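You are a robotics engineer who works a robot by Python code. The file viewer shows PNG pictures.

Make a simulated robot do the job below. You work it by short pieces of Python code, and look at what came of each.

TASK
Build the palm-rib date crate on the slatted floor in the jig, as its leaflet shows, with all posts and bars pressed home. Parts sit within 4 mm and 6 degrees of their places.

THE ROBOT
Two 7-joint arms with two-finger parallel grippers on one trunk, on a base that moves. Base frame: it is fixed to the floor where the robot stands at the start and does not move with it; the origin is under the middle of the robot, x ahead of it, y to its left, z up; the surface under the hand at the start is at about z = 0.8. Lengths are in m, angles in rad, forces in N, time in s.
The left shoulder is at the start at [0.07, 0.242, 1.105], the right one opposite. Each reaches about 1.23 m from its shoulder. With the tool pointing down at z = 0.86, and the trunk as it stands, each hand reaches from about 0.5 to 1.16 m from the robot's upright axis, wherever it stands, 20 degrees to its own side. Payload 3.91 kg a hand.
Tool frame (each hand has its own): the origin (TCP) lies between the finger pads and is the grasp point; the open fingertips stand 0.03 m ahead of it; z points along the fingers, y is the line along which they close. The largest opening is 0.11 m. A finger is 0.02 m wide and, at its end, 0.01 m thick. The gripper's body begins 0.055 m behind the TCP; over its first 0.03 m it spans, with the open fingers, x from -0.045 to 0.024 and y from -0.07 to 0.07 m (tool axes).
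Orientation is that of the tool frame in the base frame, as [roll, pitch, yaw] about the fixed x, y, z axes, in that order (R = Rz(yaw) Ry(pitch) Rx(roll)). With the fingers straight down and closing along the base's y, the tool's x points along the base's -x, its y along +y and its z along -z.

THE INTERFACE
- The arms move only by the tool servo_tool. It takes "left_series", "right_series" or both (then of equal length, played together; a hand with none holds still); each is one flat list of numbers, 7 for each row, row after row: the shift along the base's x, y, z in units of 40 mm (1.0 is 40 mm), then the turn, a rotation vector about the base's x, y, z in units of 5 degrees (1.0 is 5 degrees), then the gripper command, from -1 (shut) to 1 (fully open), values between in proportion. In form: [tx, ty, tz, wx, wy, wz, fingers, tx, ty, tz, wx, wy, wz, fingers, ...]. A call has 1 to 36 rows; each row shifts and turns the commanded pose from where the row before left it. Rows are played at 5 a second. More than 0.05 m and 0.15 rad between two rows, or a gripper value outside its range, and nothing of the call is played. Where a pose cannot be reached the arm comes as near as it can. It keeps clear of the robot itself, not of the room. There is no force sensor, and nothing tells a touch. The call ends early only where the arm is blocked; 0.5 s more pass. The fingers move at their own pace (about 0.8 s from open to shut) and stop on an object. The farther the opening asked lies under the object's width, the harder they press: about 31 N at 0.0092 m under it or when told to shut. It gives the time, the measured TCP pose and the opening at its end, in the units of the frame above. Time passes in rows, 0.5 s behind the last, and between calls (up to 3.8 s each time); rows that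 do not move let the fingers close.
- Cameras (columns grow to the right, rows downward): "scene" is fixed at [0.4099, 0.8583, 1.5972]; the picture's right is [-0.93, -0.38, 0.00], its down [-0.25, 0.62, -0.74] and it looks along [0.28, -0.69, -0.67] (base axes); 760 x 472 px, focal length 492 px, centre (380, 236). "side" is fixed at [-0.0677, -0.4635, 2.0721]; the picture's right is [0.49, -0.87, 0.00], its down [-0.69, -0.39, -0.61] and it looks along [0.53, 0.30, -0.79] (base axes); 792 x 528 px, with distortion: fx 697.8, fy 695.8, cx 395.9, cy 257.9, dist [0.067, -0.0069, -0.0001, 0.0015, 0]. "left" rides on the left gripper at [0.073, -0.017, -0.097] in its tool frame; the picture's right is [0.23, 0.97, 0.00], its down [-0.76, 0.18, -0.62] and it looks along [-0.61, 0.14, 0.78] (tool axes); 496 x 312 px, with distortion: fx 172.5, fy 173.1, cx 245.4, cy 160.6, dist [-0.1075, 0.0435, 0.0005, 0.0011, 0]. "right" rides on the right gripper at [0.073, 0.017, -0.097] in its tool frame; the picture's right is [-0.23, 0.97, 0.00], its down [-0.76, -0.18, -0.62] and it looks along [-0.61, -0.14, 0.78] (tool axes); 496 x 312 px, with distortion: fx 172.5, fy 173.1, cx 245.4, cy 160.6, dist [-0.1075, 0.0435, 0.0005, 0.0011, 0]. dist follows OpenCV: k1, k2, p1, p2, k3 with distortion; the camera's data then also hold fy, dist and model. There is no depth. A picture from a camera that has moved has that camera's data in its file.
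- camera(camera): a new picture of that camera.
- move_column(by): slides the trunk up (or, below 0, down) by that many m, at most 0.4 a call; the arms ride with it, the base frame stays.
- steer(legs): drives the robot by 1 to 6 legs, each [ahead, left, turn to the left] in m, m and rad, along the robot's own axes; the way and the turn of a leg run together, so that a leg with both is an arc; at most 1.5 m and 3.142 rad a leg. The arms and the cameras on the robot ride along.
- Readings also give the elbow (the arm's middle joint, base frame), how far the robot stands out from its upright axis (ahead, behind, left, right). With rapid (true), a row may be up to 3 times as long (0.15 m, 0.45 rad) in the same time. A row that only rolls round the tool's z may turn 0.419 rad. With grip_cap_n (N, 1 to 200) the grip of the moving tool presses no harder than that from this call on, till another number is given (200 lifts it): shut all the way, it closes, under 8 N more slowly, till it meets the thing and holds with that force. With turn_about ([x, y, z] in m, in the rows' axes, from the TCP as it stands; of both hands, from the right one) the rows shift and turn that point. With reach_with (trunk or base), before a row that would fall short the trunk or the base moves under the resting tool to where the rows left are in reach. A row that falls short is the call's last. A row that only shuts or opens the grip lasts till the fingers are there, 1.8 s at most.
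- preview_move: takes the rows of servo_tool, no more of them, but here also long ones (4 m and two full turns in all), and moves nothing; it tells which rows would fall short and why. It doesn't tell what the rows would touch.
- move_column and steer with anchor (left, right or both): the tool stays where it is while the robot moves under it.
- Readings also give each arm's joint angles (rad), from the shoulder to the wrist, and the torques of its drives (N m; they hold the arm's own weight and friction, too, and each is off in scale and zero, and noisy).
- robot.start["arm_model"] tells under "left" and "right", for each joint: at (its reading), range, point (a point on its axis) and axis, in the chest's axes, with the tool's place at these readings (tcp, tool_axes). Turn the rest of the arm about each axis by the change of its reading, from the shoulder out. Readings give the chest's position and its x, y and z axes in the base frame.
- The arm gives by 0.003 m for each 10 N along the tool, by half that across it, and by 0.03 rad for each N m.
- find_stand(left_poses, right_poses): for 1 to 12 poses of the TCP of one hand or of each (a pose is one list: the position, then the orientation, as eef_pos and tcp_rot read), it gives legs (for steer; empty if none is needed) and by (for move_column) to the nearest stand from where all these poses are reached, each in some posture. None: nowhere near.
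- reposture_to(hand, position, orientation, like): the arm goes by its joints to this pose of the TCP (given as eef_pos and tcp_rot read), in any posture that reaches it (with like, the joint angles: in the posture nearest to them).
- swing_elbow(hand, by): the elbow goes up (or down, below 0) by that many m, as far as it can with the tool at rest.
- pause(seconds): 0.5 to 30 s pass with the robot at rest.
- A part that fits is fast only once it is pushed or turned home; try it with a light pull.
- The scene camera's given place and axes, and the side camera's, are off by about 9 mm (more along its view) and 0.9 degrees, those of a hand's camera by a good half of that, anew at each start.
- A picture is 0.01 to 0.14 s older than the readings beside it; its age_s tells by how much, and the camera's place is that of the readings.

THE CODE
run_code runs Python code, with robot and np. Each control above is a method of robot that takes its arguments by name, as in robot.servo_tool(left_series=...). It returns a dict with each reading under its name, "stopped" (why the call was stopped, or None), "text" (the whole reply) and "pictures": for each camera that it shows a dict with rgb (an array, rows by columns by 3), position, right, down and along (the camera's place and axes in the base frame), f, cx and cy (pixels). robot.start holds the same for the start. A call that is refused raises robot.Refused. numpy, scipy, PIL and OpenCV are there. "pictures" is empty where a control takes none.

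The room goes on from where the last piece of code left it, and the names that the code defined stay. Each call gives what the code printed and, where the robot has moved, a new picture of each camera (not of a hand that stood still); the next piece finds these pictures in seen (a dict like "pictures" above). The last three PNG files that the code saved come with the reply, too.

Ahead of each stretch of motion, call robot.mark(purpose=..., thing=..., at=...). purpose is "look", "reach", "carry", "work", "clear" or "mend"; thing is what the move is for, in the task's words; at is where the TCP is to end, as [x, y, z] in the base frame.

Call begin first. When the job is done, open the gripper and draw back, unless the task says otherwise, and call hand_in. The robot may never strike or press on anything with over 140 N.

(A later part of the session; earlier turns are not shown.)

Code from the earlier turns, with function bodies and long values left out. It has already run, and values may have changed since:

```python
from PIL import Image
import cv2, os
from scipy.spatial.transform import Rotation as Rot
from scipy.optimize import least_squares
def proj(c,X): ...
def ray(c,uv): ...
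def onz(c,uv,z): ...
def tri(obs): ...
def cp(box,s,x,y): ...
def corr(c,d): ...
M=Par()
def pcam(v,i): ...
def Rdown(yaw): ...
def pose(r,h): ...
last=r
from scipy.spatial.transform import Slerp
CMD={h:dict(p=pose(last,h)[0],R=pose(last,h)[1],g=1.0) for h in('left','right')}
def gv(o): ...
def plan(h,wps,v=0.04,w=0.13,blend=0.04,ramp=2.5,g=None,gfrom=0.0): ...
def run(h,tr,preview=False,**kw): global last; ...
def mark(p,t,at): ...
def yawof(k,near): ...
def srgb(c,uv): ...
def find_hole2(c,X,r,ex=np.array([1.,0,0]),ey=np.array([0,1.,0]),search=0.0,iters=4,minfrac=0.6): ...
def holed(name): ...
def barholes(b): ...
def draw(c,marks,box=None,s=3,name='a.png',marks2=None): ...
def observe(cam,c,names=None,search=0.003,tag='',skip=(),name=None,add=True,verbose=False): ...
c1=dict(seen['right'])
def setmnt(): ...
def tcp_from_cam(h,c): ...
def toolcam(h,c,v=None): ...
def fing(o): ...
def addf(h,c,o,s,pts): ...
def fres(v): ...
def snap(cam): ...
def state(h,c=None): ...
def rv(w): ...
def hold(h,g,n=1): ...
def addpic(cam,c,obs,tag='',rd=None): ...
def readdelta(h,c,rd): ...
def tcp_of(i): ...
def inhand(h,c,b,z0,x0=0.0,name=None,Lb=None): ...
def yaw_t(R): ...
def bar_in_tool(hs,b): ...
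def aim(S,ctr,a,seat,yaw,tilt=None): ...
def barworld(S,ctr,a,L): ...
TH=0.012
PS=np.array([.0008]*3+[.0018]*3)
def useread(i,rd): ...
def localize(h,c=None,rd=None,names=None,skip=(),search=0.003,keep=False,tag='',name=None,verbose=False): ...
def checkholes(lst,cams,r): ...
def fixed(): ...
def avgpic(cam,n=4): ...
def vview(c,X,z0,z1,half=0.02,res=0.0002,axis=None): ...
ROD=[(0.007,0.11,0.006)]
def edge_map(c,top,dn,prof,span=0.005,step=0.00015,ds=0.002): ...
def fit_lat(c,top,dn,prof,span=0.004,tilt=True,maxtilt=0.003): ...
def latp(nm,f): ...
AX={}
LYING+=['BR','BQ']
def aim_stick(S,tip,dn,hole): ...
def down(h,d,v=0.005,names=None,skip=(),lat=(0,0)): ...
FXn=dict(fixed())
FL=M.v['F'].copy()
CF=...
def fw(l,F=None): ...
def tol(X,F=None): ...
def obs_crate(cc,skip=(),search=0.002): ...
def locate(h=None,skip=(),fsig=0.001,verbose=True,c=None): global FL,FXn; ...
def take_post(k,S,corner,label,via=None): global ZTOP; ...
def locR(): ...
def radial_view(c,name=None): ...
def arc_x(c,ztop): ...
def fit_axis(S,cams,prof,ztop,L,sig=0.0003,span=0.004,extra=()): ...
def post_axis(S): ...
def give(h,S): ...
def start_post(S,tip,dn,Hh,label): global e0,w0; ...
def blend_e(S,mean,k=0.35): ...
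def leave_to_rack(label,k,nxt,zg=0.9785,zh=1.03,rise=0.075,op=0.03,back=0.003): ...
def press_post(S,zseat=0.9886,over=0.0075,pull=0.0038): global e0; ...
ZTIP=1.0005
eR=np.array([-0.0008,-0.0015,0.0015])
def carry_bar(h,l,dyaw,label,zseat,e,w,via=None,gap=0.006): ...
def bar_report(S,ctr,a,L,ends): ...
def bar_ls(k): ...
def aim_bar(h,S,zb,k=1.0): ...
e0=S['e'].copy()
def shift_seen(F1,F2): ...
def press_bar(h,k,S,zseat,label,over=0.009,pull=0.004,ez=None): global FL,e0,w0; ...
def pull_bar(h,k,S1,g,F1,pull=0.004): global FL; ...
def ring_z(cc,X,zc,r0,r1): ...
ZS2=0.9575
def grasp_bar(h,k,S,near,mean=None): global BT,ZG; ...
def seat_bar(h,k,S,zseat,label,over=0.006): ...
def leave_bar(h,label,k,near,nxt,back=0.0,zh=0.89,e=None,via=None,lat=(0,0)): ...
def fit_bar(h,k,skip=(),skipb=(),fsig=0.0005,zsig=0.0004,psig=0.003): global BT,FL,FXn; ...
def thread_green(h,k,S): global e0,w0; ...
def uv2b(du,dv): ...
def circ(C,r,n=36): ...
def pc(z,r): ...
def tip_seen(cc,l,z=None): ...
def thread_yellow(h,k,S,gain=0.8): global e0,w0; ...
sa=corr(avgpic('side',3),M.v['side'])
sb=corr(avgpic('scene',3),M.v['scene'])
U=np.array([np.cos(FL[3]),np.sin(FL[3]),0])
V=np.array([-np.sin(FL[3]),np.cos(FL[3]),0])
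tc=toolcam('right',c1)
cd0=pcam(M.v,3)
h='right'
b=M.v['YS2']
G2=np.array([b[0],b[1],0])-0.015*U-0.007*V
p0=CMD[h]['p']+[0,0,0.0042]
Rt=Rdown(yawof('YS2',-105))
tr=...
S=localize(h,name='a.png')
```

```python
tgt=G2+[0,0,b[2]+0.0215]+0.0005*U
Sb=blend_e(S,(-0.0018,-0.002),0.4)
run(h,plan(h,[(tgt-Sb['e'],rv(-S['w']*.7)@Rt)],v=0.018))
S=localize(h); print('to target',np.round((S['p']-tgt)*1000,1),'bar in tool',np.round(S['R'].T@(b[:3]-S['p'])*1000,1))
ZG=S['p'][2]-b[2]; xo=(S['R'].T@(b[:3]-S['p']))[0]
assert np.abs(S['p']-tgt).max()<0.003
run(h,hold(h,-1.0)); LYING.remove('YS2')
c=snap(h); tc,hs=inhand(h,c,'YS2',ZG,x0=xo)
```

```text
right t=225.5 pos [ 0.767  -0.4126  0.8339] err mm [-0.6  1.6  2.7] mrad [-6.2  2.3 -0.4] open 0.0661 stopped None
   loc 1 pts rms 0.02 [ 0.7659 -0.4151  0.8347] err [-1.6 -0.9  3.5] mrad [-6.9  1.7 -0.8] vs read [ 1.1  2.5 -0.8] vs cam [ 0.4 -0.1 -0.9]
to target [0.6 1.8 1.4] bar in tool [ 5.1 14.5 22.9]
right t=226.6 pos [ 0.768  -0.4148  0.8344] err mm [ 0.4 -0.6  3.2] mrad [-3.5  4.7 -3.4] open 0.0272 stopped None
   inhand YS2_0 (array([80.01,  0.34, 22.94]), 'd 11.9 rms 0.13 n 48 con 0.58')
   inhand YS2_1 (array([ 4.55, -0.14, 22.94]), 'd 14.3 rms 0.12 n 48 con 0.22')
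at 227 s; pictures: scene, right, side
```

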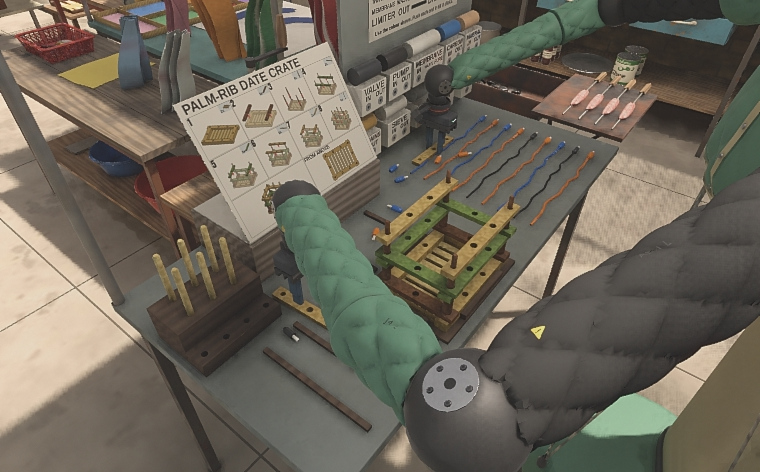

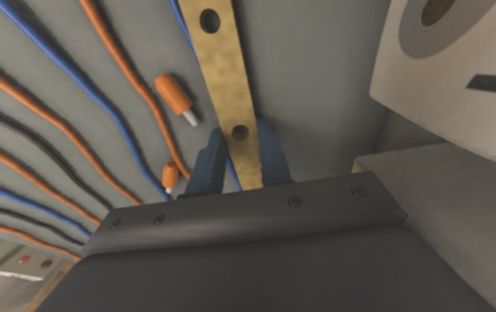

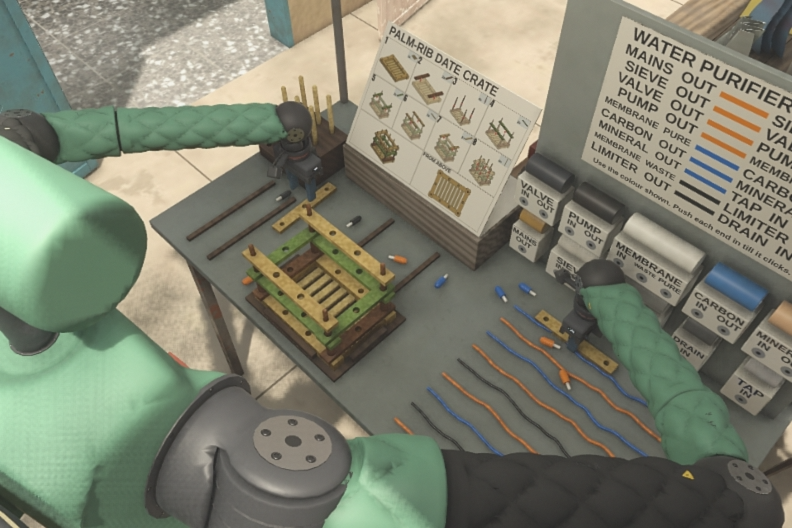

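```python
p0=CMD[h]['p']; C=fw([0,-.11,0])+0.0048*U; zh=ZTIP+0.006+TH+ZG
Rf=rv(-np.array([0.003,-0.002,-0.001]))@Rdown(np.degrees(FL[3])); Rm=Slerp([0,1],Rot.from_matrix([CMD[h]['R'],Rf]))
mark("carry","short yellow bar (right) onto the right posts",(C[0],C[1],ZS2+2*TH+ZG))
tr=plan(h,[(p0+[0,0,0.035]-0.003*U,None,0.02),(p0-0.10*U+0.02*V+[0,0,0.14],Rm(0.1).as_matrix()),(np.r_[p0[:2]-0.17*U[:2]+0.13*V[:2],zh+0.025],Rm(0.55).as_matrix()),(np.r_[C[:2]-0.008*V[:2],zh+0.02],Rf),(np.r_[C[:2],zh]-np.array([-0.0005,-0.0012,0.0015]),None,0.012)],blend=0.04)
assert run(h,tr,preview=True)
run(h,tr)
BT=None; _z=ZG
BT=np.array([0.0048,0,ZG,0.002,0])
S=fit_bar(h,'YS2',zsig=0.0008,psig=0.005); S=fit_bar(h,'YS2',zsig=0.0005,psig=0.004)
```

```text
21 rows: every row is in reach
right t=232.0 pos [ 0.5534 -0.0157  1.0417] err mm [-2.1 -0.2  1.8] mrad [ 5.  -4.6 -4.3] open 0.0272 stopped None
   crate [ 579.1   90.7  833.5 -264.6] moved [-0.03  0.02 -0.27] n [5, 12] (8, 2) bar obs [0, 1] {'side': [], 'scene': [0, 2]} chi 0.81 []
   hand [ 0.5536 -0.0155  1.0419] err [-1.9  0.   1.9] mrad [ 4.3 -6.7 -1.5] vs read [-0.2 -0.2 -0.2] vs cam [-0.4 -0.8  0.1] in tool [ 5.   0.2 22.4  4.1 -1.7]
   end [-0.075 -0.11 ] off (u,v) [-1.69  1.35] bottom z 1.0072 sd [0.22 0.26 0.31]
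   end [ 0.075 -0.11 ] off (u,v) [-1.69  0.69] bottom z 1.0076 sd [0.22 0.22 0.33]
   crate [ 579.    90.8  833.5 -264.2] moved [-0.03  0.04  0.36] n [6, 12] (7, 2) bar obs [0, 1] {'side': [], 'scene': [0, 2]} chi 0.68 []
   hand [ 0.5537 -0.0156  1.0417] err [-1.8 -0.   1.7] mrad [ 4.7 -6.9 -1.3] vs read [-0.3 -0.1  0. ] vs cam [-0.5 -0.7  0.3] in tool [ 5.   0.2 22.3  5.1 -2.7]
   end [-0.075 -0.11 ] off (u,v) [-1.63  1.38] bottom z 1.0072 sd [0.22 0.25 0.3 ]
   end [ 0.075 -0.11 ] off (u,v) [-1.63  0.55] bottom z 1.0074 sd [0.22 0.21 0.31]
at 232 s; pictures: scene, right, side
```

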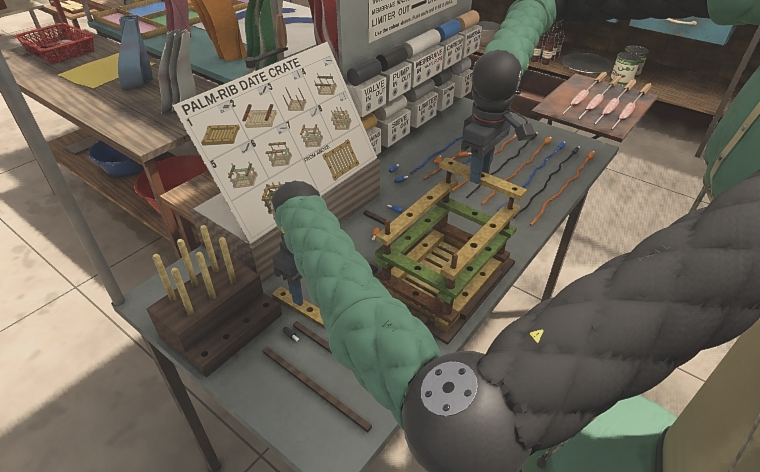

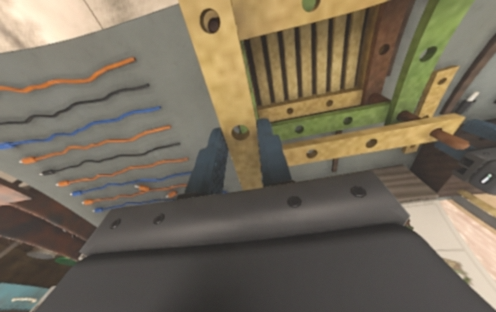

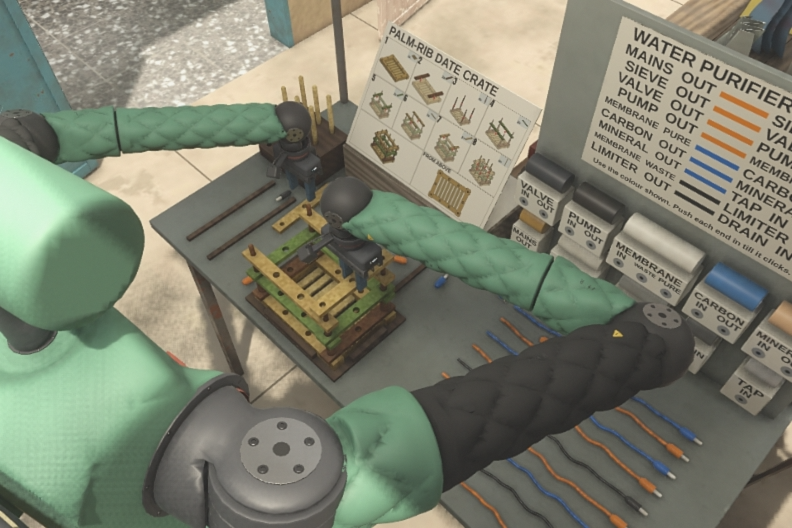

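```python
S,ok=thread_yellow('right','YS2',S,gain=0.7)
if ok:
    e0[2]=0.0018
    S1,g,F1=seat_bar('right','YS2',S,ZS2+TH,"press short yellow bar (right) home",over=0.005)
```

```text
move [  0.95  -0.91 -13.82] turn mrad [-1.7  1.6  3.8]
right t=234.1 pos [ 0.5559 -0.0169  1.0281] err mm [-0.5 -0.5  2. ] mrad [ 0.8 -0.4 -5.1] open 0.0272 stopped None
   crate [ 579.    90.7  833.5 -264.4] moved [-0.01 -0.06 -0.15] n [5, 12] (7, 1) bar obs [0, 1] {'side': [0], 'scene': [0, 2]} chi 0.71 []
   hand [ 0.5551 -0.0173  1.0276] err [-1.3 -0.9  1.4] mrad [ 7.  -7.2 -4.8] vs read [0.8 0.4 0.5] vs cam [-1.1 -0.5  0.3] in tool [ 5.   0.1 22.5  5.2 -2.7]
   end [-0.075 -0.11 ] off (u,v) [0.26 0.02] bottom z 0.9931 sd [0.21 0.2  0.24]
   end [ 0.075 -0.11 ] off (u,v) [ 0.26 -0.74] bottom z 0.9931 sd [0.21 0.19 0.3 ]
   give [ 0.5 -0.9 -0.3] [ 2.3 -0.3 -3.5] tq [38.46, 5.33, 22.49, 0.3, -0.35, -0.24, 0.24]
   passed
   move [ -0.06   0.18 -23.59] turn mrad [-1.2  0.4  2. ]
right t=235.4 pos [ 0.5544 -0.0164  1.0033] err mm [-2.  -0.1  6.1] mrad [ 1.7 -6.  -2.1] open 0.0272 stopped None
   crate [ 579.    90.7  833.5 -264.3] moved [-0.   -0.02  0.11] n [4, 11] (5, 0) bar obs [1] {'side': [], 'scene': []} chi 0.69 []
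   hand [ 0.5545 -0.0174  1.0038] err [-1.8 -1.1  6.6] mrad [ 2.1 -6.5 -2.4] vs read [-0.1  1.  -0.5] vs cam [ 0.  -1.3 -0.4] in tool [ 5.   0.1 22.3  5.2 -2.7]
   end [-0.075 -0.11 ] off (u,v) [-0.29 -0.66] bottom z 0.9695 sd [0.42 0.35 0.64]
   end [ 0.075 -0.11 ] off (u,v) [-0.29 -0.77] bottom z 0.9696 sd [0.42 0.28 0.63]
   give [-0.  -1.1  4.8] [-2.6  0.4 -1. ] tq [33.26, 7.78, 17.64, -0.57, -0.26, -0.2, -0.08]
at 235 s; pictures: scene, right, side
```

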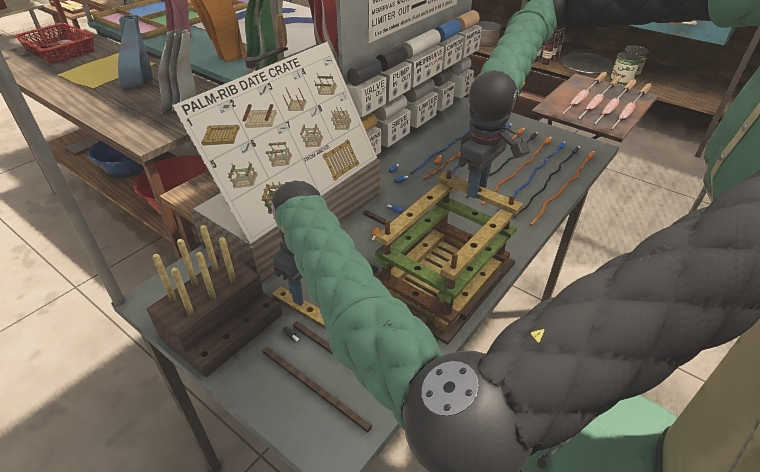

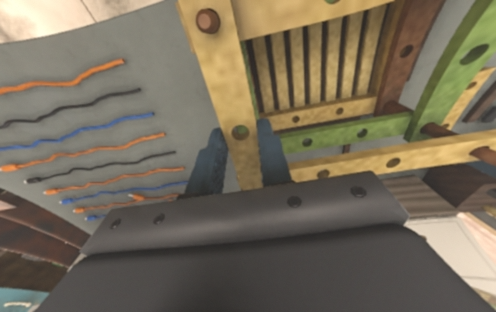

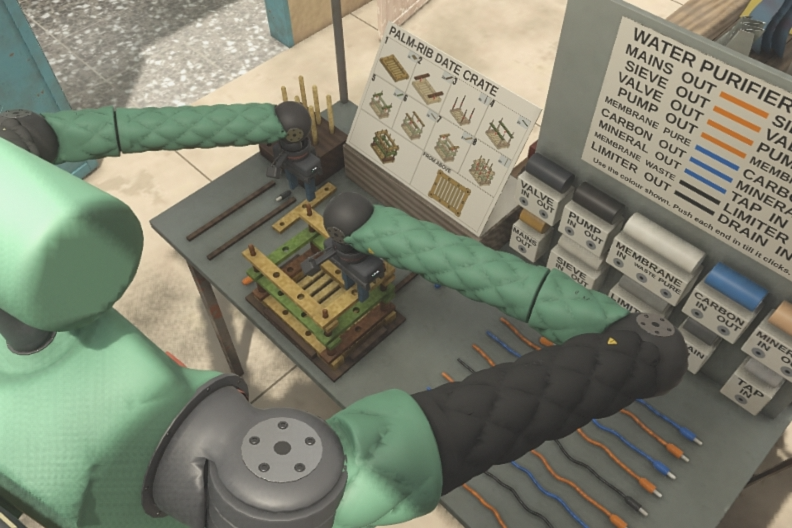

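```python
h='right'; p0=CMD[h]['p']+[0,0,0.0042]; park=np.array([0.56,-0.31,1.10])
mark("clear","short yellow bar (right)",park)
run(h,[(p0,CMD[h]['R'],-1.0)]*2+[(p0,CMD[h]['R'],gv(0.048))])
tr=plan(h,[(np.r_[p0[:2],1.085],None,0.03),(park,Rdown(-15))],blend=0.035,g=1.0,gfrom=0.5)
assert run(h,tr,preview=True); run(h,tr)
CF['Yr']=(np.array([0,-.11,ZS2+2*TH-FL[2]]),0.0139,0.0005)
locate()
b=M.v['YS1']; mark("reach","short yellow bar (left)",(b[0],b[1],b[2]+0.0215))
S=localize('left')
Sg=grasp_bar('left','YS1',S,-15,mean=(-0.0019,-0.0016))
p0=CMD['left']['p']; zh=ZTIP+0.006+TH+ZG
carry_bar('left',(0,.11),0,"short yellow bar (left) onto the left posts",ZS2+TH,np.array([-0.0012,-0.0016,0.003]),np.array([0.001,-0.003,0.001]),via=[(np.r_[p0[:2]-0.01*U[:2],zh+0.03],None)])
S=fit_bar('left','YS1')
```

```text
right t=236.4 pos [ 0.5549 -0.0168  1.0037] err mm [-1.5 -0.5  2.3] mrad [ 0.2 -3.5 -2.1] open 0.0483 stopped None
13 rows: every row is in reach
right t=240.0 pos [ 0.5576 -0.3112  1.1015] err mm [-2.4 -1.2  1.5] mrad [-0.5 -4.   2.2] open 0.1101 stopped None
   crate [ 579.1   90.6  833.5 -264.4] moved [ 0.1  -0.05 -0.18] n [11, 12]  chi 0.69
      side {'F2f': [0.0, 0.1], 'BR1': [-0.1, -0.2], 'BQ1': [0.2, 0.2], 'Gf1': [0.3, 0.0], 'Gf2': [0.4, 0.1], 'Gr': [-0.3, -0.5], 'Yf1': [0.2, -0.1], 'Yf2': [0.0, -0.0], 'Yn1': [0.1, 0.0], 'Yn2': [0.3, 0.1], 'Yr': [-0.0, -0.7]}
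      scene {'F1n': [-0.0, 0.1], 'F1f': [0.0, 0.1], 'Gf1': [-0.2, 0.2], 'Gf2': [-0.0, 0.2], 'Gn1': [-0.2, -0.2], 'Gn2': [-0.3, -0.1], 'Gr': [0.1, 0.4], 'Yf1': [-0.4, 0.3], 'Yf2': [-0.3, 0.4], 'Yn1': [-0.3, 0.1], 'Yn2': [0.3, 0.3], 'Yr': [-0.3, -0.2]}
   loc 3 pts rms 0.06 [0.8015 0.2914 0.8901] err [-2.3 -3.8  2.6] mrad [ 2.5 -1.5  0.6] vs read [-0.2  0.8  0.4] vs cam [-0.1 -0.1  1.1]
left t=242.2 pos [0.8017 0.296  0.833 ] err mm [-2.3 -0.6  2.8] mrad [ 2.3 -1.2  1.3] open 0.048 stopped None
   loc 2 pts rms 0.03 [0.8019 0.2945 0.8323] err [-2.1 -2.1  2.1] mrad [ 2.7 -2.1  0.4] vs read [-0.2  1.5  0.7] vs cam [0.1 0.  1.2]
   to target [-0.   0.6 -0.5]
left t=243.0 pos [0.8021 0.2964 0.8327] err mm [-1.9 -0.2  2.5] mrad [3.7 0.6 1.3] open 0.0274 stopped None
16 rows: every row is in reach
left t=246.5 pos [0.6072 0.1979 1.039 ] err mm [-1.9 -0.5  2.5] mrad [ 3.2 -4.6  0.8] open 0.0273 stopped None
   crate [ 579.1   90.6  833.5 -264.5] moved [-0.01 -0.07 -0.06] n [11, 2] (7, 0) bar obs [0, 1] {'side': [0, 2], 'scene': [2]} chi 1.00 [('side', 'Gn2', np.float64(3.0))]
   hand [0.6084 0.1971 1.0404] err [-0.7 -1.3  3.9] mrad [ 4.9 -3.7 -0. ] vs read [-1.2  0.8 -1.4] vs cam [-1.1 -1.1 -0.4] in tool [ 0.3 -0.1 20.6 -0.3 -1.4]
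   end [-0.075  0.11 ] off (u,v) [0.15 0.51] bottom z 1.0079 sd [0.23 0.28 0.38]
   end [0.075 0.11 ] off (u,v) [0.15 0.42] bottom z 1.0076 sd [0.23 0.2  0.25]
at 247 s; pictures: scene, right, left, side
```

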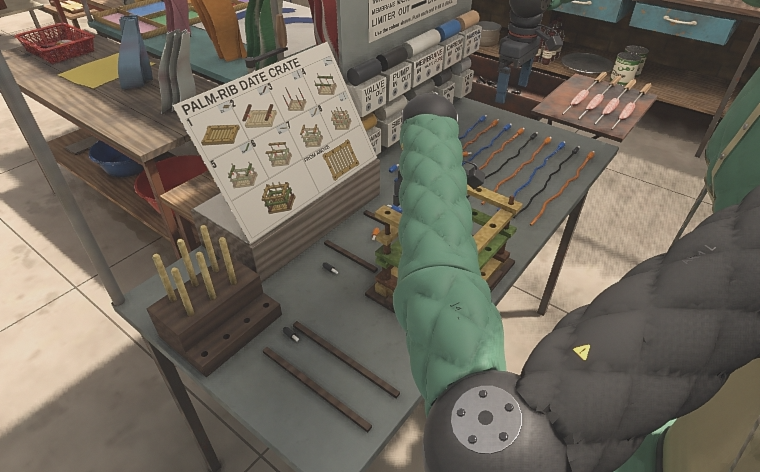

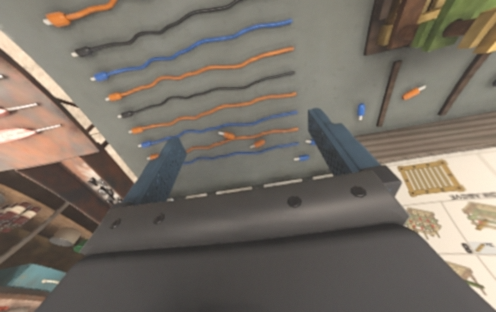

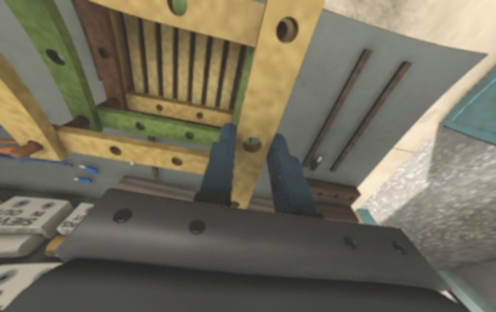

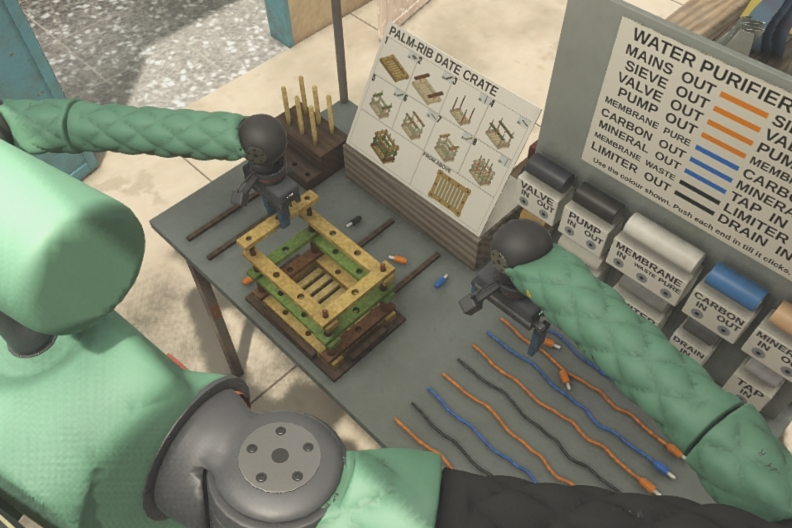

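```python
CF['Yr']=(CF['Yr'][0]+[-0.0001,-0.0004,0],0.0139,0.0004)
S,ok=thread_yellow('left','YS1',S,gain=0.4)
if ok:
    e0[2]=0.003
    S1,g,F1=seat_bar('left','YS1',S,ZS2+TH,"press short yellow bar (left) home",over=0.005)
```

```text
move [ -0.11  -0.15 -14.29] turn mrad [-1.7 -0.3  0.3]
left t=248.4 pos [0.6083 0.1969 1.0249] err mm [-0.7 -1.4  2.7] mrad [ 5.  -4.4  0.6] open 0.0273 stopped None
   crate [ 579.2   90.6  833.5 -264.8] moved [ 0.1   0.03 -0.31] n [10, 3] (6, 0) bar obs [0, 1] {'side': [0, 2], 'scene': [2]} chi 0.69 []
   hand [0.6078 0.1963 1.0252] err [-1.1 -1.9  3. ] mrad [ 6.6 -3.4 -1.2] vs read [ 0.5  0.6 -0.3] vs cam [ 0.9 -0.8  0.5] in tool [ 0.3 -0.1 20.6 -0.4 -1.3]
   end [-0.075  0.11 ] off (u,v) [-0.37 -0.37] bottom z 0.9927 sd [0.22 0.26 0.34]
   end [0.075 0.11 ] off (u,v) [-0.37 -0.54] bottom z 0.9924 sd [0.22 0.18 0.24]
   give [-0.5 -0.6 -0.9] [ 1.7  0.2 -1.1] tq [36.59, 10.05, 16.92, 11.16, 0.19, -0.26, 0.34]
   passed
   move [  0.19   0.15 -23.06] turn mrad [-1.7 -0.2  0.5]
left t=249.6 pos [0.608  0.1975 1.0027] err mm [-1.1 -0.9  8.6] mrad [ 6.4 -5.1 -0.8] open 0.0273 stopped None
   crate [ 579.2   90.6  833.5 -265.1] moved [-0.01  0.04 -0.29] n [10, 4] (7, 0) bar obs [1] {'side': [], 'scene': []} chi 0.69 []
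   hand [0.6072 0.197  1.0023] err [-2.  -1.4  8.2] mrad [ 5.6 -5.3 -0.9] vs read [0.8 0.5 0.4] vs cam [ 0.1 -1.3 -0.5] in tool [ 0.3 -0.  20.5 -0.4 -1.3]
   end [-0.075  0.11 ] off (u,v) [-1.16  0.06] bottom z 0.9697 sd [0.42 0.33 0.58]
   end [0.075 0.11 ] off (u,v) [-1.16  0.04] bottom z 0.9699 sd [0.42 0.25 0.57]
   give [-1.3 -0.   5.2] [ 0.7 -1.7 -0.9] tq [27.9, 9.73, 10.79, 8.8, 0.5, -0.13, 0.45]
at 250 s; pictures: scene, left, side
```

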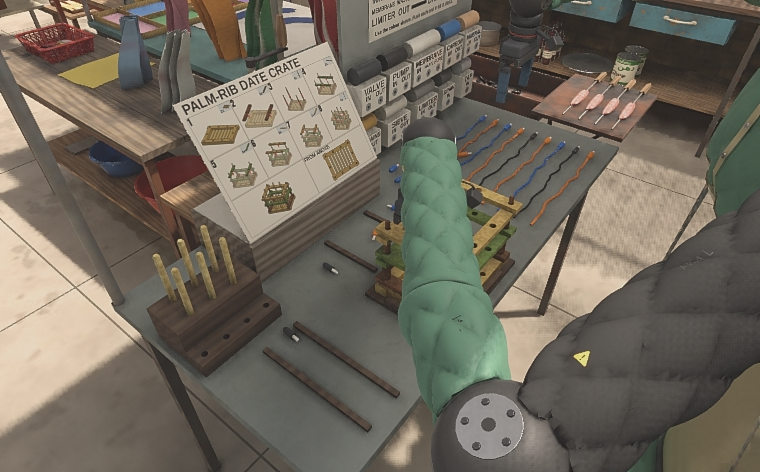

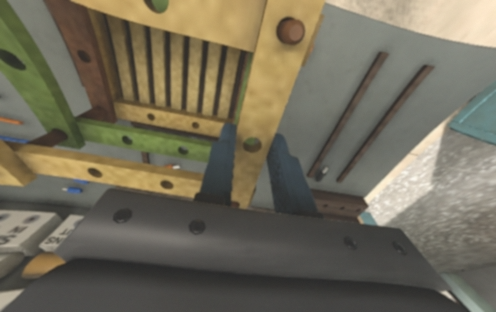

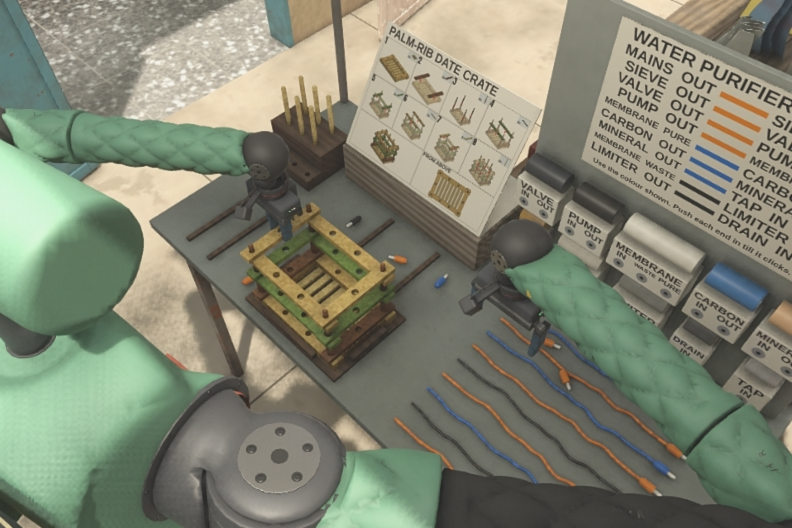

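```python
h='left'; p0=CMD[h]['p']+[0,0,0.0045]
mark("clear","short yellow bar (left)",np.r_[p0[:2],1.075])
run(h,[(p0,CMD[h]['R'],-1.0)]*2+[(p0,CMD[h]['R'],gv(0.042))])
T=AX['R2']; mark("reach","thin upright bar 1",(T[0],T[1],1.010))
eP=np.array([-0.0017,-0.0012,0.0022]); wP=np.array([0.002,-0.002,0.002])
tr=plan(h,[(np.r_[p0[:2],1.08],None,0.03),(np.array([T[0]-0.02,T[1]-0.01,1.08]),rv(-wP)@Rdown(-15)),(np.array([T[0],T[1],1.048])-eP,None,0.02)],blend=0.025,g=gv(0.032),gfrom=0.4)
assert run(h,tr,preview=True); run(h,tr)
CF['Yl']=(np.array([0,.11,ZS2+2*TH-FL[2]]),0.0139,0.0005)
locate()
# the rack's empty holes serve as landmarks for the hand
RH={}
for k in('P0','P1','P2','P3'):
    X=np.array([AX[k][0],AX[k][1],0.833]); o=[(cc,find_hole2(cc,X,0.0065,search=0.002)) for cc in FXn.values()]
    print(k,[None if a is None else (np.round(a['X'],4),round(a['r']*2000,1),round(a['rms'],2)) for _,a in o])
    if all(a is not None for _,a in o): RH[k]=tri([(cc,a['uv']) for cc,a in o])[0]; print(RH[k])
c=snap('left'); cc=corr(c,M.v['left']+readdelta('left',c,last)/2)
draw(cc,proj(cc,np.array([AX[k] for k in AX if k[0]=='R']+list(RH.values()))),(130,0,430,240),4.5,'a.png')
```

```text
left t=250.5 pos [0.608  0.1968 1.0007] err mm [-1.1 -1.6  2.1] mrad [ 6.9 -3.2 -0.9] open 0.0422 stopped None
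16 rows: every row is in reach
left t=254.1 pos [0.9385 0.3443 1.0468] err mm [-0.8 -0.9  1. ] mrad [ 2.4  1.  -0.8] open 0.0323 stopped None
   crate [ 579.1   90.7  833.5 -264.1] moved [-0.06  0.04  1.  ] n [11, 6]  chi 0.66
      side {'F2f': [0.0, 0.0], 'BR1': [-0.2, -0.2], 'BQ1': [0.2, -0.0], 'Gf1': [0.2, -0.0], 'Gf2': [0.4, 0.0], 'Yf1': [0.0, 0.1], 'Yf2': [-0.1, 0.1], 'Yn1': [0.0, 0.1], 'Yn2': [0.4, 0.1], 'Yr': [0.0, -0.3], 'Yl': [-0.2, -0.2]}
      scene {'Gf1': [-0.1, 0.0], 'Gr': [-0.0, 0.3], 'Yf1': [-0.3, 0.4], 'Yf2': [-0.3, 0.5], 'Yr': [-0.3, 0.2], 'Yl': [-0.8, -0.2]}
P0 [(array([0.9172, 0.4792, 0.833 ]), np.float64(12.0), np.float64(0.05)), (array([0.917 , 0.4788, 0.833 ]), np.float64(12.5), np.float64(0.1))]
[0.91683202 0.47893497 0.83336014]
P1 [(array([0.9044, 0.4306, 0.833 ]), np.float64(12.6), np.float64(0.06)), (array([0.904 , 0.4304, 0.833 ]), np.float64(12.5), np.float64(0.09))]
[0.90399388 0.43042339 0.83323389]
P2 [(array([0.8911, 0.3826, 0.833 ]), np.float64(12.6), np.float64(0.06)), (array([0.8909, 0.3822, 0.833 ]), np.float64(12.5), np.float64(0.09))]
[0.89078493 0.38236463 0.83332067]
P3 [(array([0.8782, 0.3346, 0.833 ]), np.float64(12.6), np.float64(0.06)), (array([0.8779, 0.3341, 0.833 ]), np.float64(12.5), np.float64(0.1))]
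[0.87777633 0.33429879 0.83340086]
at 254 s; pictures: scene, left, side, a.png
```

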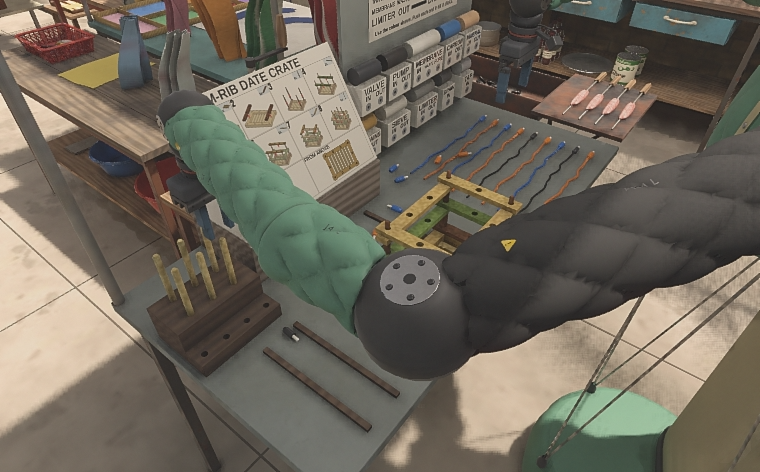

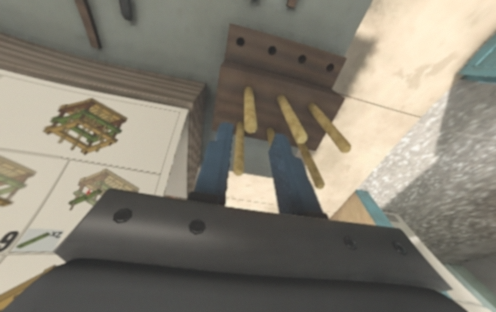

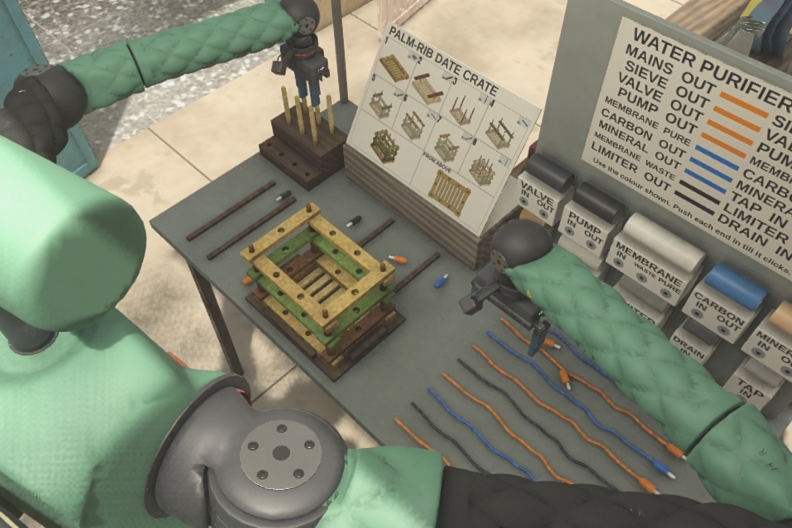

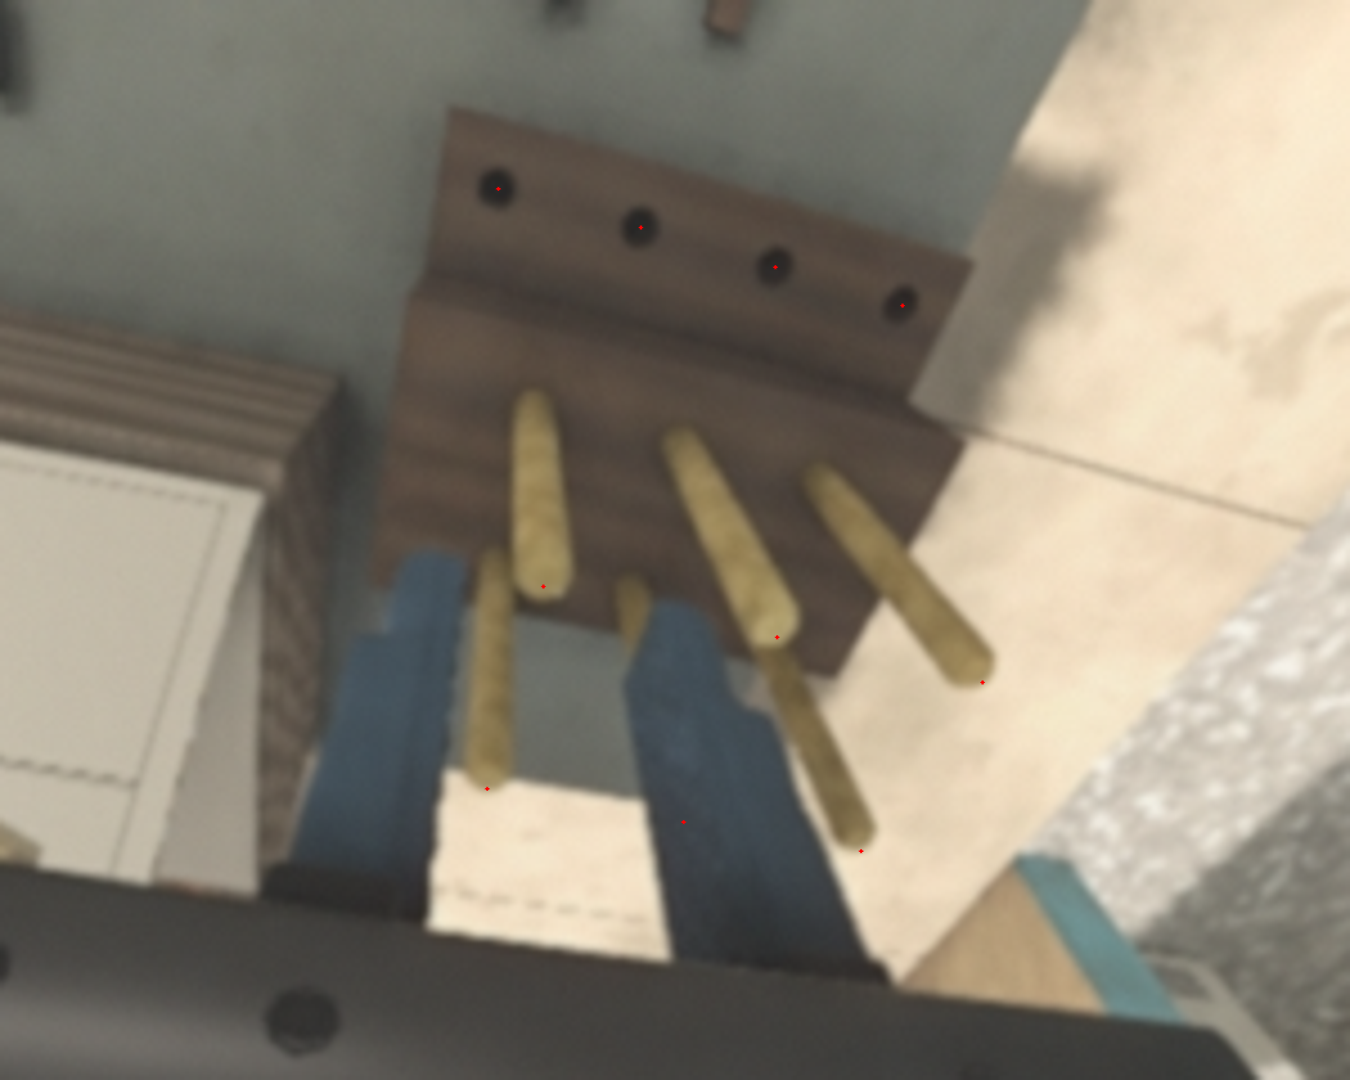

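```python
LM={k:(X,0.0125) for k,X in RH.items()}
def loc_rack(h='left'):
    c=snap(h); d=readdelta(h,c,last)/2; cc=corr(c,M.v[h]+d); X=[];Uv=[]
    for k,(x,dd) in LM.items():
        a=find_hole2(cc,x,dd/2,search=0.003)
        if a is not None and a['rms']<0.2 and a['n']>=44 and abs(a['r']*2-dd)<0.0014: X.append(x);Uv.append(a['uv'])
    n=d
    if X:
        s=least_squares(lambda n:np.r_[((proj(corr(c,M.v[h]+n),np.array(X))-Uv)/0.15).ravel(),(n-d)/PS],d,loss='soft_l1',f_scale=2,x_scale=0.001); n=s.x
    p,R=tcp_from_cam(h,corr(c,n)); e=p-CMD[h]['p']; w=Rot.from_matrix(R@CMD[h]['R'].T).as_rotvec()
    print('   loc',len(X),np.round(p,4),'err',np.round(e*1000,1),'mrad',np.round(w*1000,1),'vs read',np.round((pose(last,h)[0]-p)*1000,1))
    return dict(c=c,p=p,R=R,e=e,w=w,cc=corr(c,M.v[h]+n))
RT=0.9995
def grip_rod(k,depth):
    global ZTOP
    S=loc_rack(); T=AX[k].copy(); T[2]=RT
    f=fit_lat(S['cc'],T,[0,0,-1],ROD,span=0.003); latp('hand',f)
    if f['score']>0.6: T=T+f['n']*0.6*(f['d']-f['slope']*0.03)
    tgt=np.array([T[0],T[1],RT-depth+0.03]); Sb=blend_e(S,(-0.0017,-0.0014),0.5)
    e=Sb['e'].copy(); e[2]=0.5*(e[2]+0.0022)
    run('left',plan('left',[(tgt-e,rv(-S['w']*.7)@Rdown(-15))],v=0.016))
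    S=loc_rack(); off=S['R'].T@(T-S['p']); print('   rod in tool',np.round(off*1000,1)); ZTOP=off[2]
    assert abs(off[0])<0.003 and abs(off[1])<0.003 and abs(off[2]-(0.03-depth))<0.003
    run('left',hold('left',-1.0)); assert 0.009<last['left_opening']<0.0135
    return S
Sg=grip_rod('R2',0.022)
H=fw([-.075,-.037,0]); mark("carry","thin upright bar 1 to the near side",(H[0],H[1],1.0085))
run('left',plan('left',[(CMD['left']['p']+[0,0,0.105],None)],v=0.022))
S=loc_rack(); FXn=dict(fixed())
Image.fromarray(np.hstack([vview(cc,S['p'],0.87,1.12,res=0.00025) for cc in(FXn['scene'],FXn['side'],S['cc'])]+[cv2.resize(radial_view(S['c']),(400,1000))])).save('a.png')
```

```text
loc 4 [0.9377 0.3448 1.0472] err [-1.6 -0.4  1.4] mrad [ 3.  -0.2 -1.6] vs read [ 0.8 -0.5 -0.4]
   hand n [ 0.03 -1.    0.  ] d -0.20 mm at 58 slope 2.0 mrad score 0.86 dr 0.3
left t=255.6 pos [0.9377 0.343  1.0074] err mm [-1.5 -2.   1.7] mrad [3.2 1.6 5.1] open 0.0323 stopped None
   loc 4 [0.9378 0.3435 1.0083] err [-1.4 -1.5  2.7] mrad [4.1 2.6 3.9] vs read [-0.1 -0.5 -0.9]
   rod in tool [0.3 0.5 8.8]
left t=256.4 pos [0.9376 0.3429 1.0079] err mm [-1.6 -2.1  2.2] mrad [3.7 3.6 5.1] open 0.0104 stopped None
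left t=258.5 pos [0.9369 0.3441 1.1141] err mm [-2.3 -0.9  3.4] mrad [3.7 3.6 5.1] open 0.0104 stopped None
   loc 4 [0.9378 0.3436 1.1143] err [-1.4 -1.4  3.6] mrad [4.5 2.1 3.3] vs read [-0.9  0.5 -0.2]
Traceback (most recent call last):
  File "code86", line 31, in <module>
    Image.fromarray(np.hstack([vview(cc,S['p'],0.87,1.12,res=0.00025) for cc in(FXn['scene'],FXn['side'],S['cc'])]+[cv2.resize(radial_view(S['c']),(400,1000))])).save('a.png')
                    ~~~~~~~~~^^^^^^^^^^^^^^^^^^^^^^^^^^^^^^^^^^^^^^^^^^^^^^^^^^^^^^^^^^^^^^^^^^^^^^^^^^^^^^^^^^^^^^^^^^^^^^^^^^^^^^^^^^^^^^^^^^^^^^^^^^^^^^^^^^^
ValueError: all the input array dimensions except for the concatenation axis must match exactly, but along dimension 0, the array at index 0 has size 1001 and the array at index 3 has size 1000
at 258 s; pictures: scene, left, side
```

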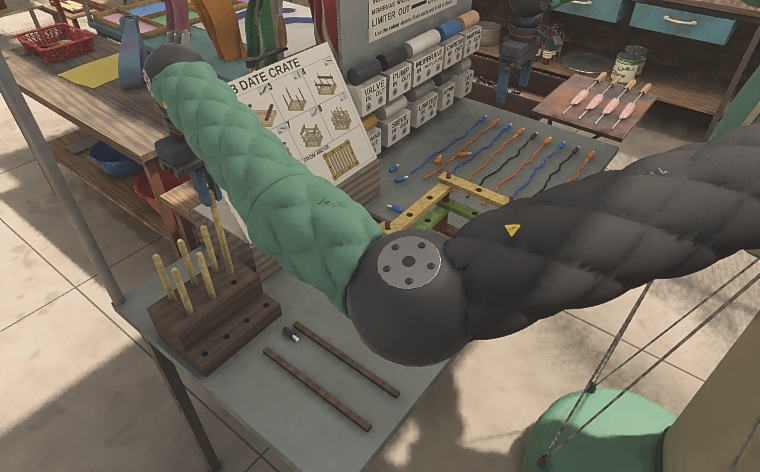

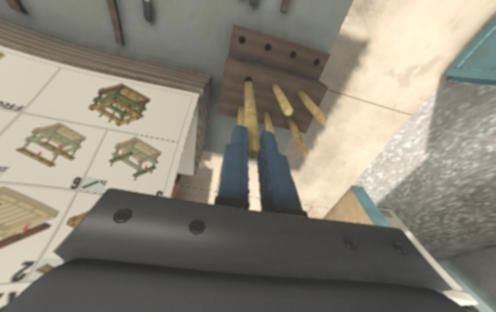

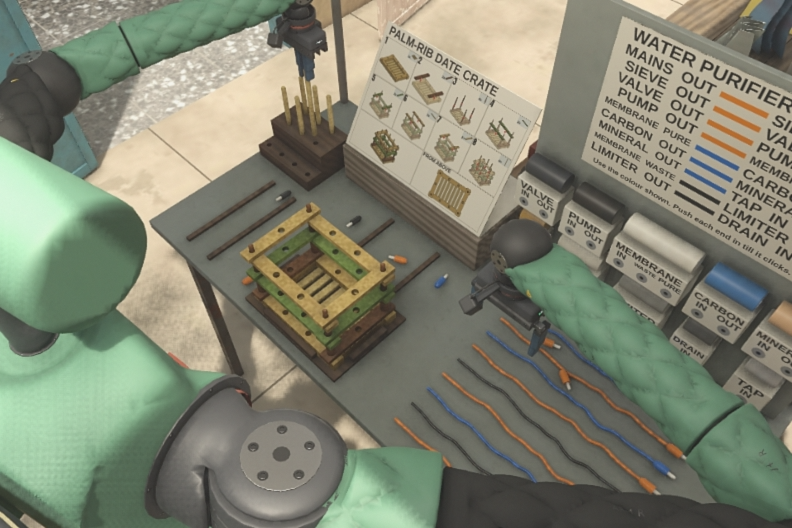

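```python
Image.fromarray(np.hstack([vview(cc,S['p'],0.87,1.12,res=0.00025)[:1000] for cc in(FXn['scene'],FXn['side'],S['cc'])]+[cv2.resize(radial_view(S['c']),(400,1000))])).save('a.png')
RODH=[(0.035,0.18,0.006)]
tip,dn=fit_axis(S,[('scene',FXn['scene'],None),('side',FXn['side'],[(0.035,0.10,0.006)]),('hand',S['cc'],[(0.045,0.17,0.006)])],RODH,ZTOP,0.19)
```

```text
scene n [-0.7  -0.72 -0.  ] d 0.45 mm at 107 slope -4.2 mrad score 0.82 dr 0.3
   side n [ 0.63 -0.78 -0.  ] d -1.05 mm at 67 slope 0.0 mrad score 0.81 dr 0.6
   hand n [ 0.04 -1.   -0.  ] d 0.25 mm at 107 slope 6.5 mrad score 0.76 dr 0.3
   axis: grip off [-0.95  0.27] slope vs tool [ 0.6 -2.1] tip [0.9365 0.344  0.9155] lean mrad [-1.7  0.4] res [ 1.2 -0.1  0.1 -0.3  0.4  0.8  1.3  0.3 -1.1 -0.6]
at 258 s; pictures: a.png
```

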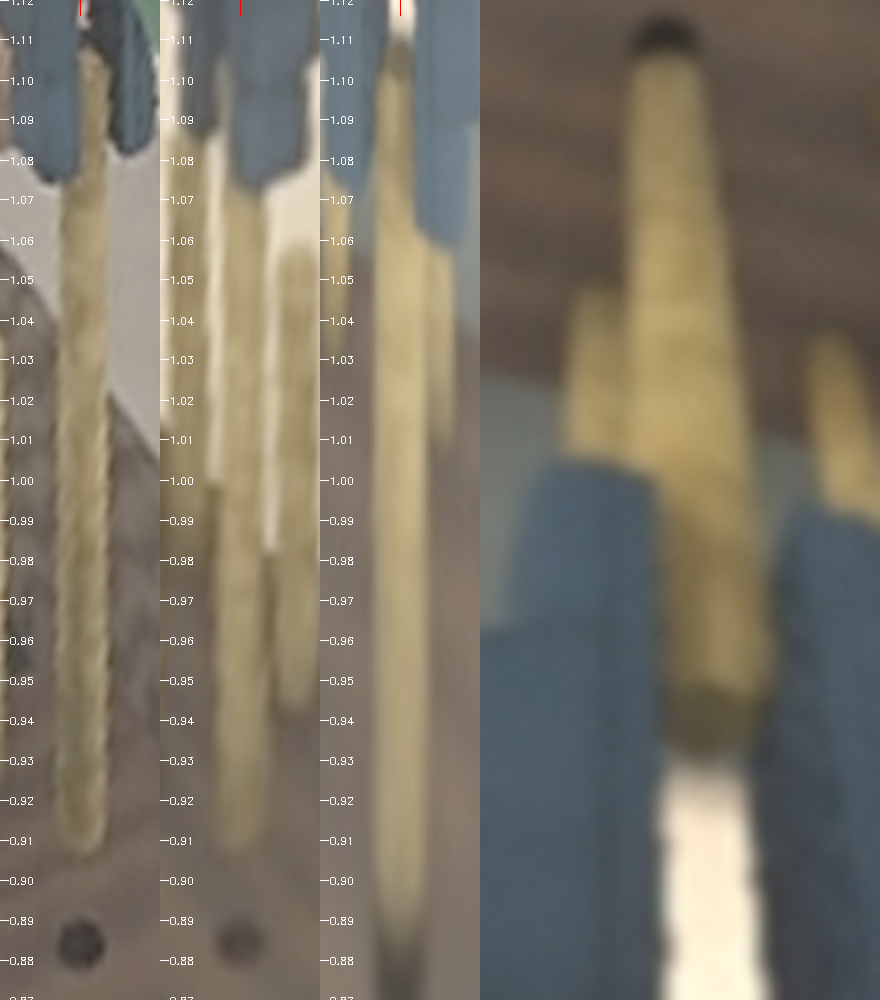

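```python
RL=0.196
def intool(S,tip,dn): return S['R'].T@(tip-S['p']),S['R'].T@dn
tip,dn=fit_axis(S,[('scene',FXn['scene'],None),('side',FXn['side'],[(0.035,0.10,0.006)]),('hand',S['cc'],[(0.045,0.17,0.006)])],RODH,ZTOP,RL)
tt,td=intool(S,tip,dn); print(tt,td)
def carry_rod(l,ztop,lifted=False,e=np.array([-0.0015,-0.0012,0.003])):
    H=fw([l[0],l[1],0]); p0=CMD['left']['p']; zh=ztop+0.007+RL+ZTOP; zc=1.03+RL+ZTOP
    d=np.r_[H[:2]-p0[:2],0]; d/=np.linalg.norm(d)
    pl=p0 if lifted else p0+[0,0,0.115]
    wp=([] if lifted else [(pl,None,0.025)])+[(np.r_[p0[:2]-0.13*U[:2]-0.08*V[:2],zc],Rdown(-15)),(np.r_[H[:2]-0.005*d[:2],zc],None),(np.r_[H[:2],zh]-e,None,0.016)]
    tr=plan('left',wp,blend=0.02)
    assert run('left',tr,preview=True); run('left',tr)
carry_rod((-.075,-.037),ZS2+TH,lifted=True)
CF.pop('Yn1'); CF.pop('Gn1'); CF.pop('F1n')
S=locate('left',verbose=False)
Hh=fw([-.075,-.037,0])
print('predicted tip - hole',np.round((S['p']+S['R']@tt-Hh)*1000,2))
tip,dn=fit_axis(S,[('scene',FXn['scene'],None),('side',FXn['side'],None),('hand',S['cc'],[(0.045,0.17,0.006)])],RODH,ZTOP,RL)
print('tip - hole',np.round((tip-Hh)*1000,2))
Image.fromarray(np.hstack([vview(cc,Hh,0.94,1.19,res=0.00025)[:1000] for cc in(FXn['scene'],FXn['side'],S['cc'])]+[cv2.resize(radial_view(S['c']),(400,1000))])).save('a.png')
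```

```text
scene n [-0.7  -0.72 -0.  ] d 0.45 mm at 107 slope -4.2 mrad score 0.82 dr 0.3
   side n [ 0.63 -0.78 -0.  ] d -1.05 mm at 67 slope 0.0 mrad score 0.81 dr 0.6
   hand n [ 0.04 -1.   -0.  ] d 0.25 mm at 107 slope 6.5 mrad score 0.76 dr 0.3
   axis: grip off [-0.95  0.27] slope vs tool [ 0.6 -2.1] tip [0.9365 0.344  0.9095] lean mrad [-1.7  0.4] res [ 1.2 -0.1  0.1 -0.3  0.4  0.8  1.3  0.3 -1.1 -0.6]
[ 0.00077058 -0.00034221  0.20485114] [-0.00110338 -0.00186649  0.99999765]
20 rows: every row is in reach
left t=262.8 pos [0.497  0.0729 1.1804] err mm [-1.6 -2.8  2.1] mrad [1.6 3.7 6.2] open 0.0104 stopped None
   crate [ 579.2   90.6  833.5 -264.5] moved [ 0.07 -0.03 -0.39] n [8, 0] (4, 0) chi 0.66
   hand [0.4983 0.0739 1.1808] err [-0.3 -1.8  2.5] mrad [3.9 4.  5.2] vs read [-1.3 -1.  -0.4] vs cam [ 0.1 -0.3  0.3]
predicted tip - hole [-5.4000e-01  8.0000e-02  1.4243e+02]
   scene n [-0.99 -0.11  0.  ] d 0.15 mm at 107 slope -8.3 mrad score 0.43 dr -0.0
   side n [ 0.69 -0.72 -0.01] d 0.55 mm at 107 slope 5.6 mrad score 0.78 dr -0.0
   hand n [ 0.04 -1.   -0.  ] d 0.15 mm at 107 slope 3.2 mrad score 0.32 dr -0.0
   axis: grip off [ 0.13 -0.06] slope vs tool [ 3.1 -2.1] tip [0.4982 0.0743 0.976 ] lean mrad [-0.9  1.8] res [-0.2 -0.4 -0.1 -0.2 -0.1 -0.3]
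tip - hole [  1.04  -0.26 142.43]
at 263 s; pictures: scene, left, side, a.png
```

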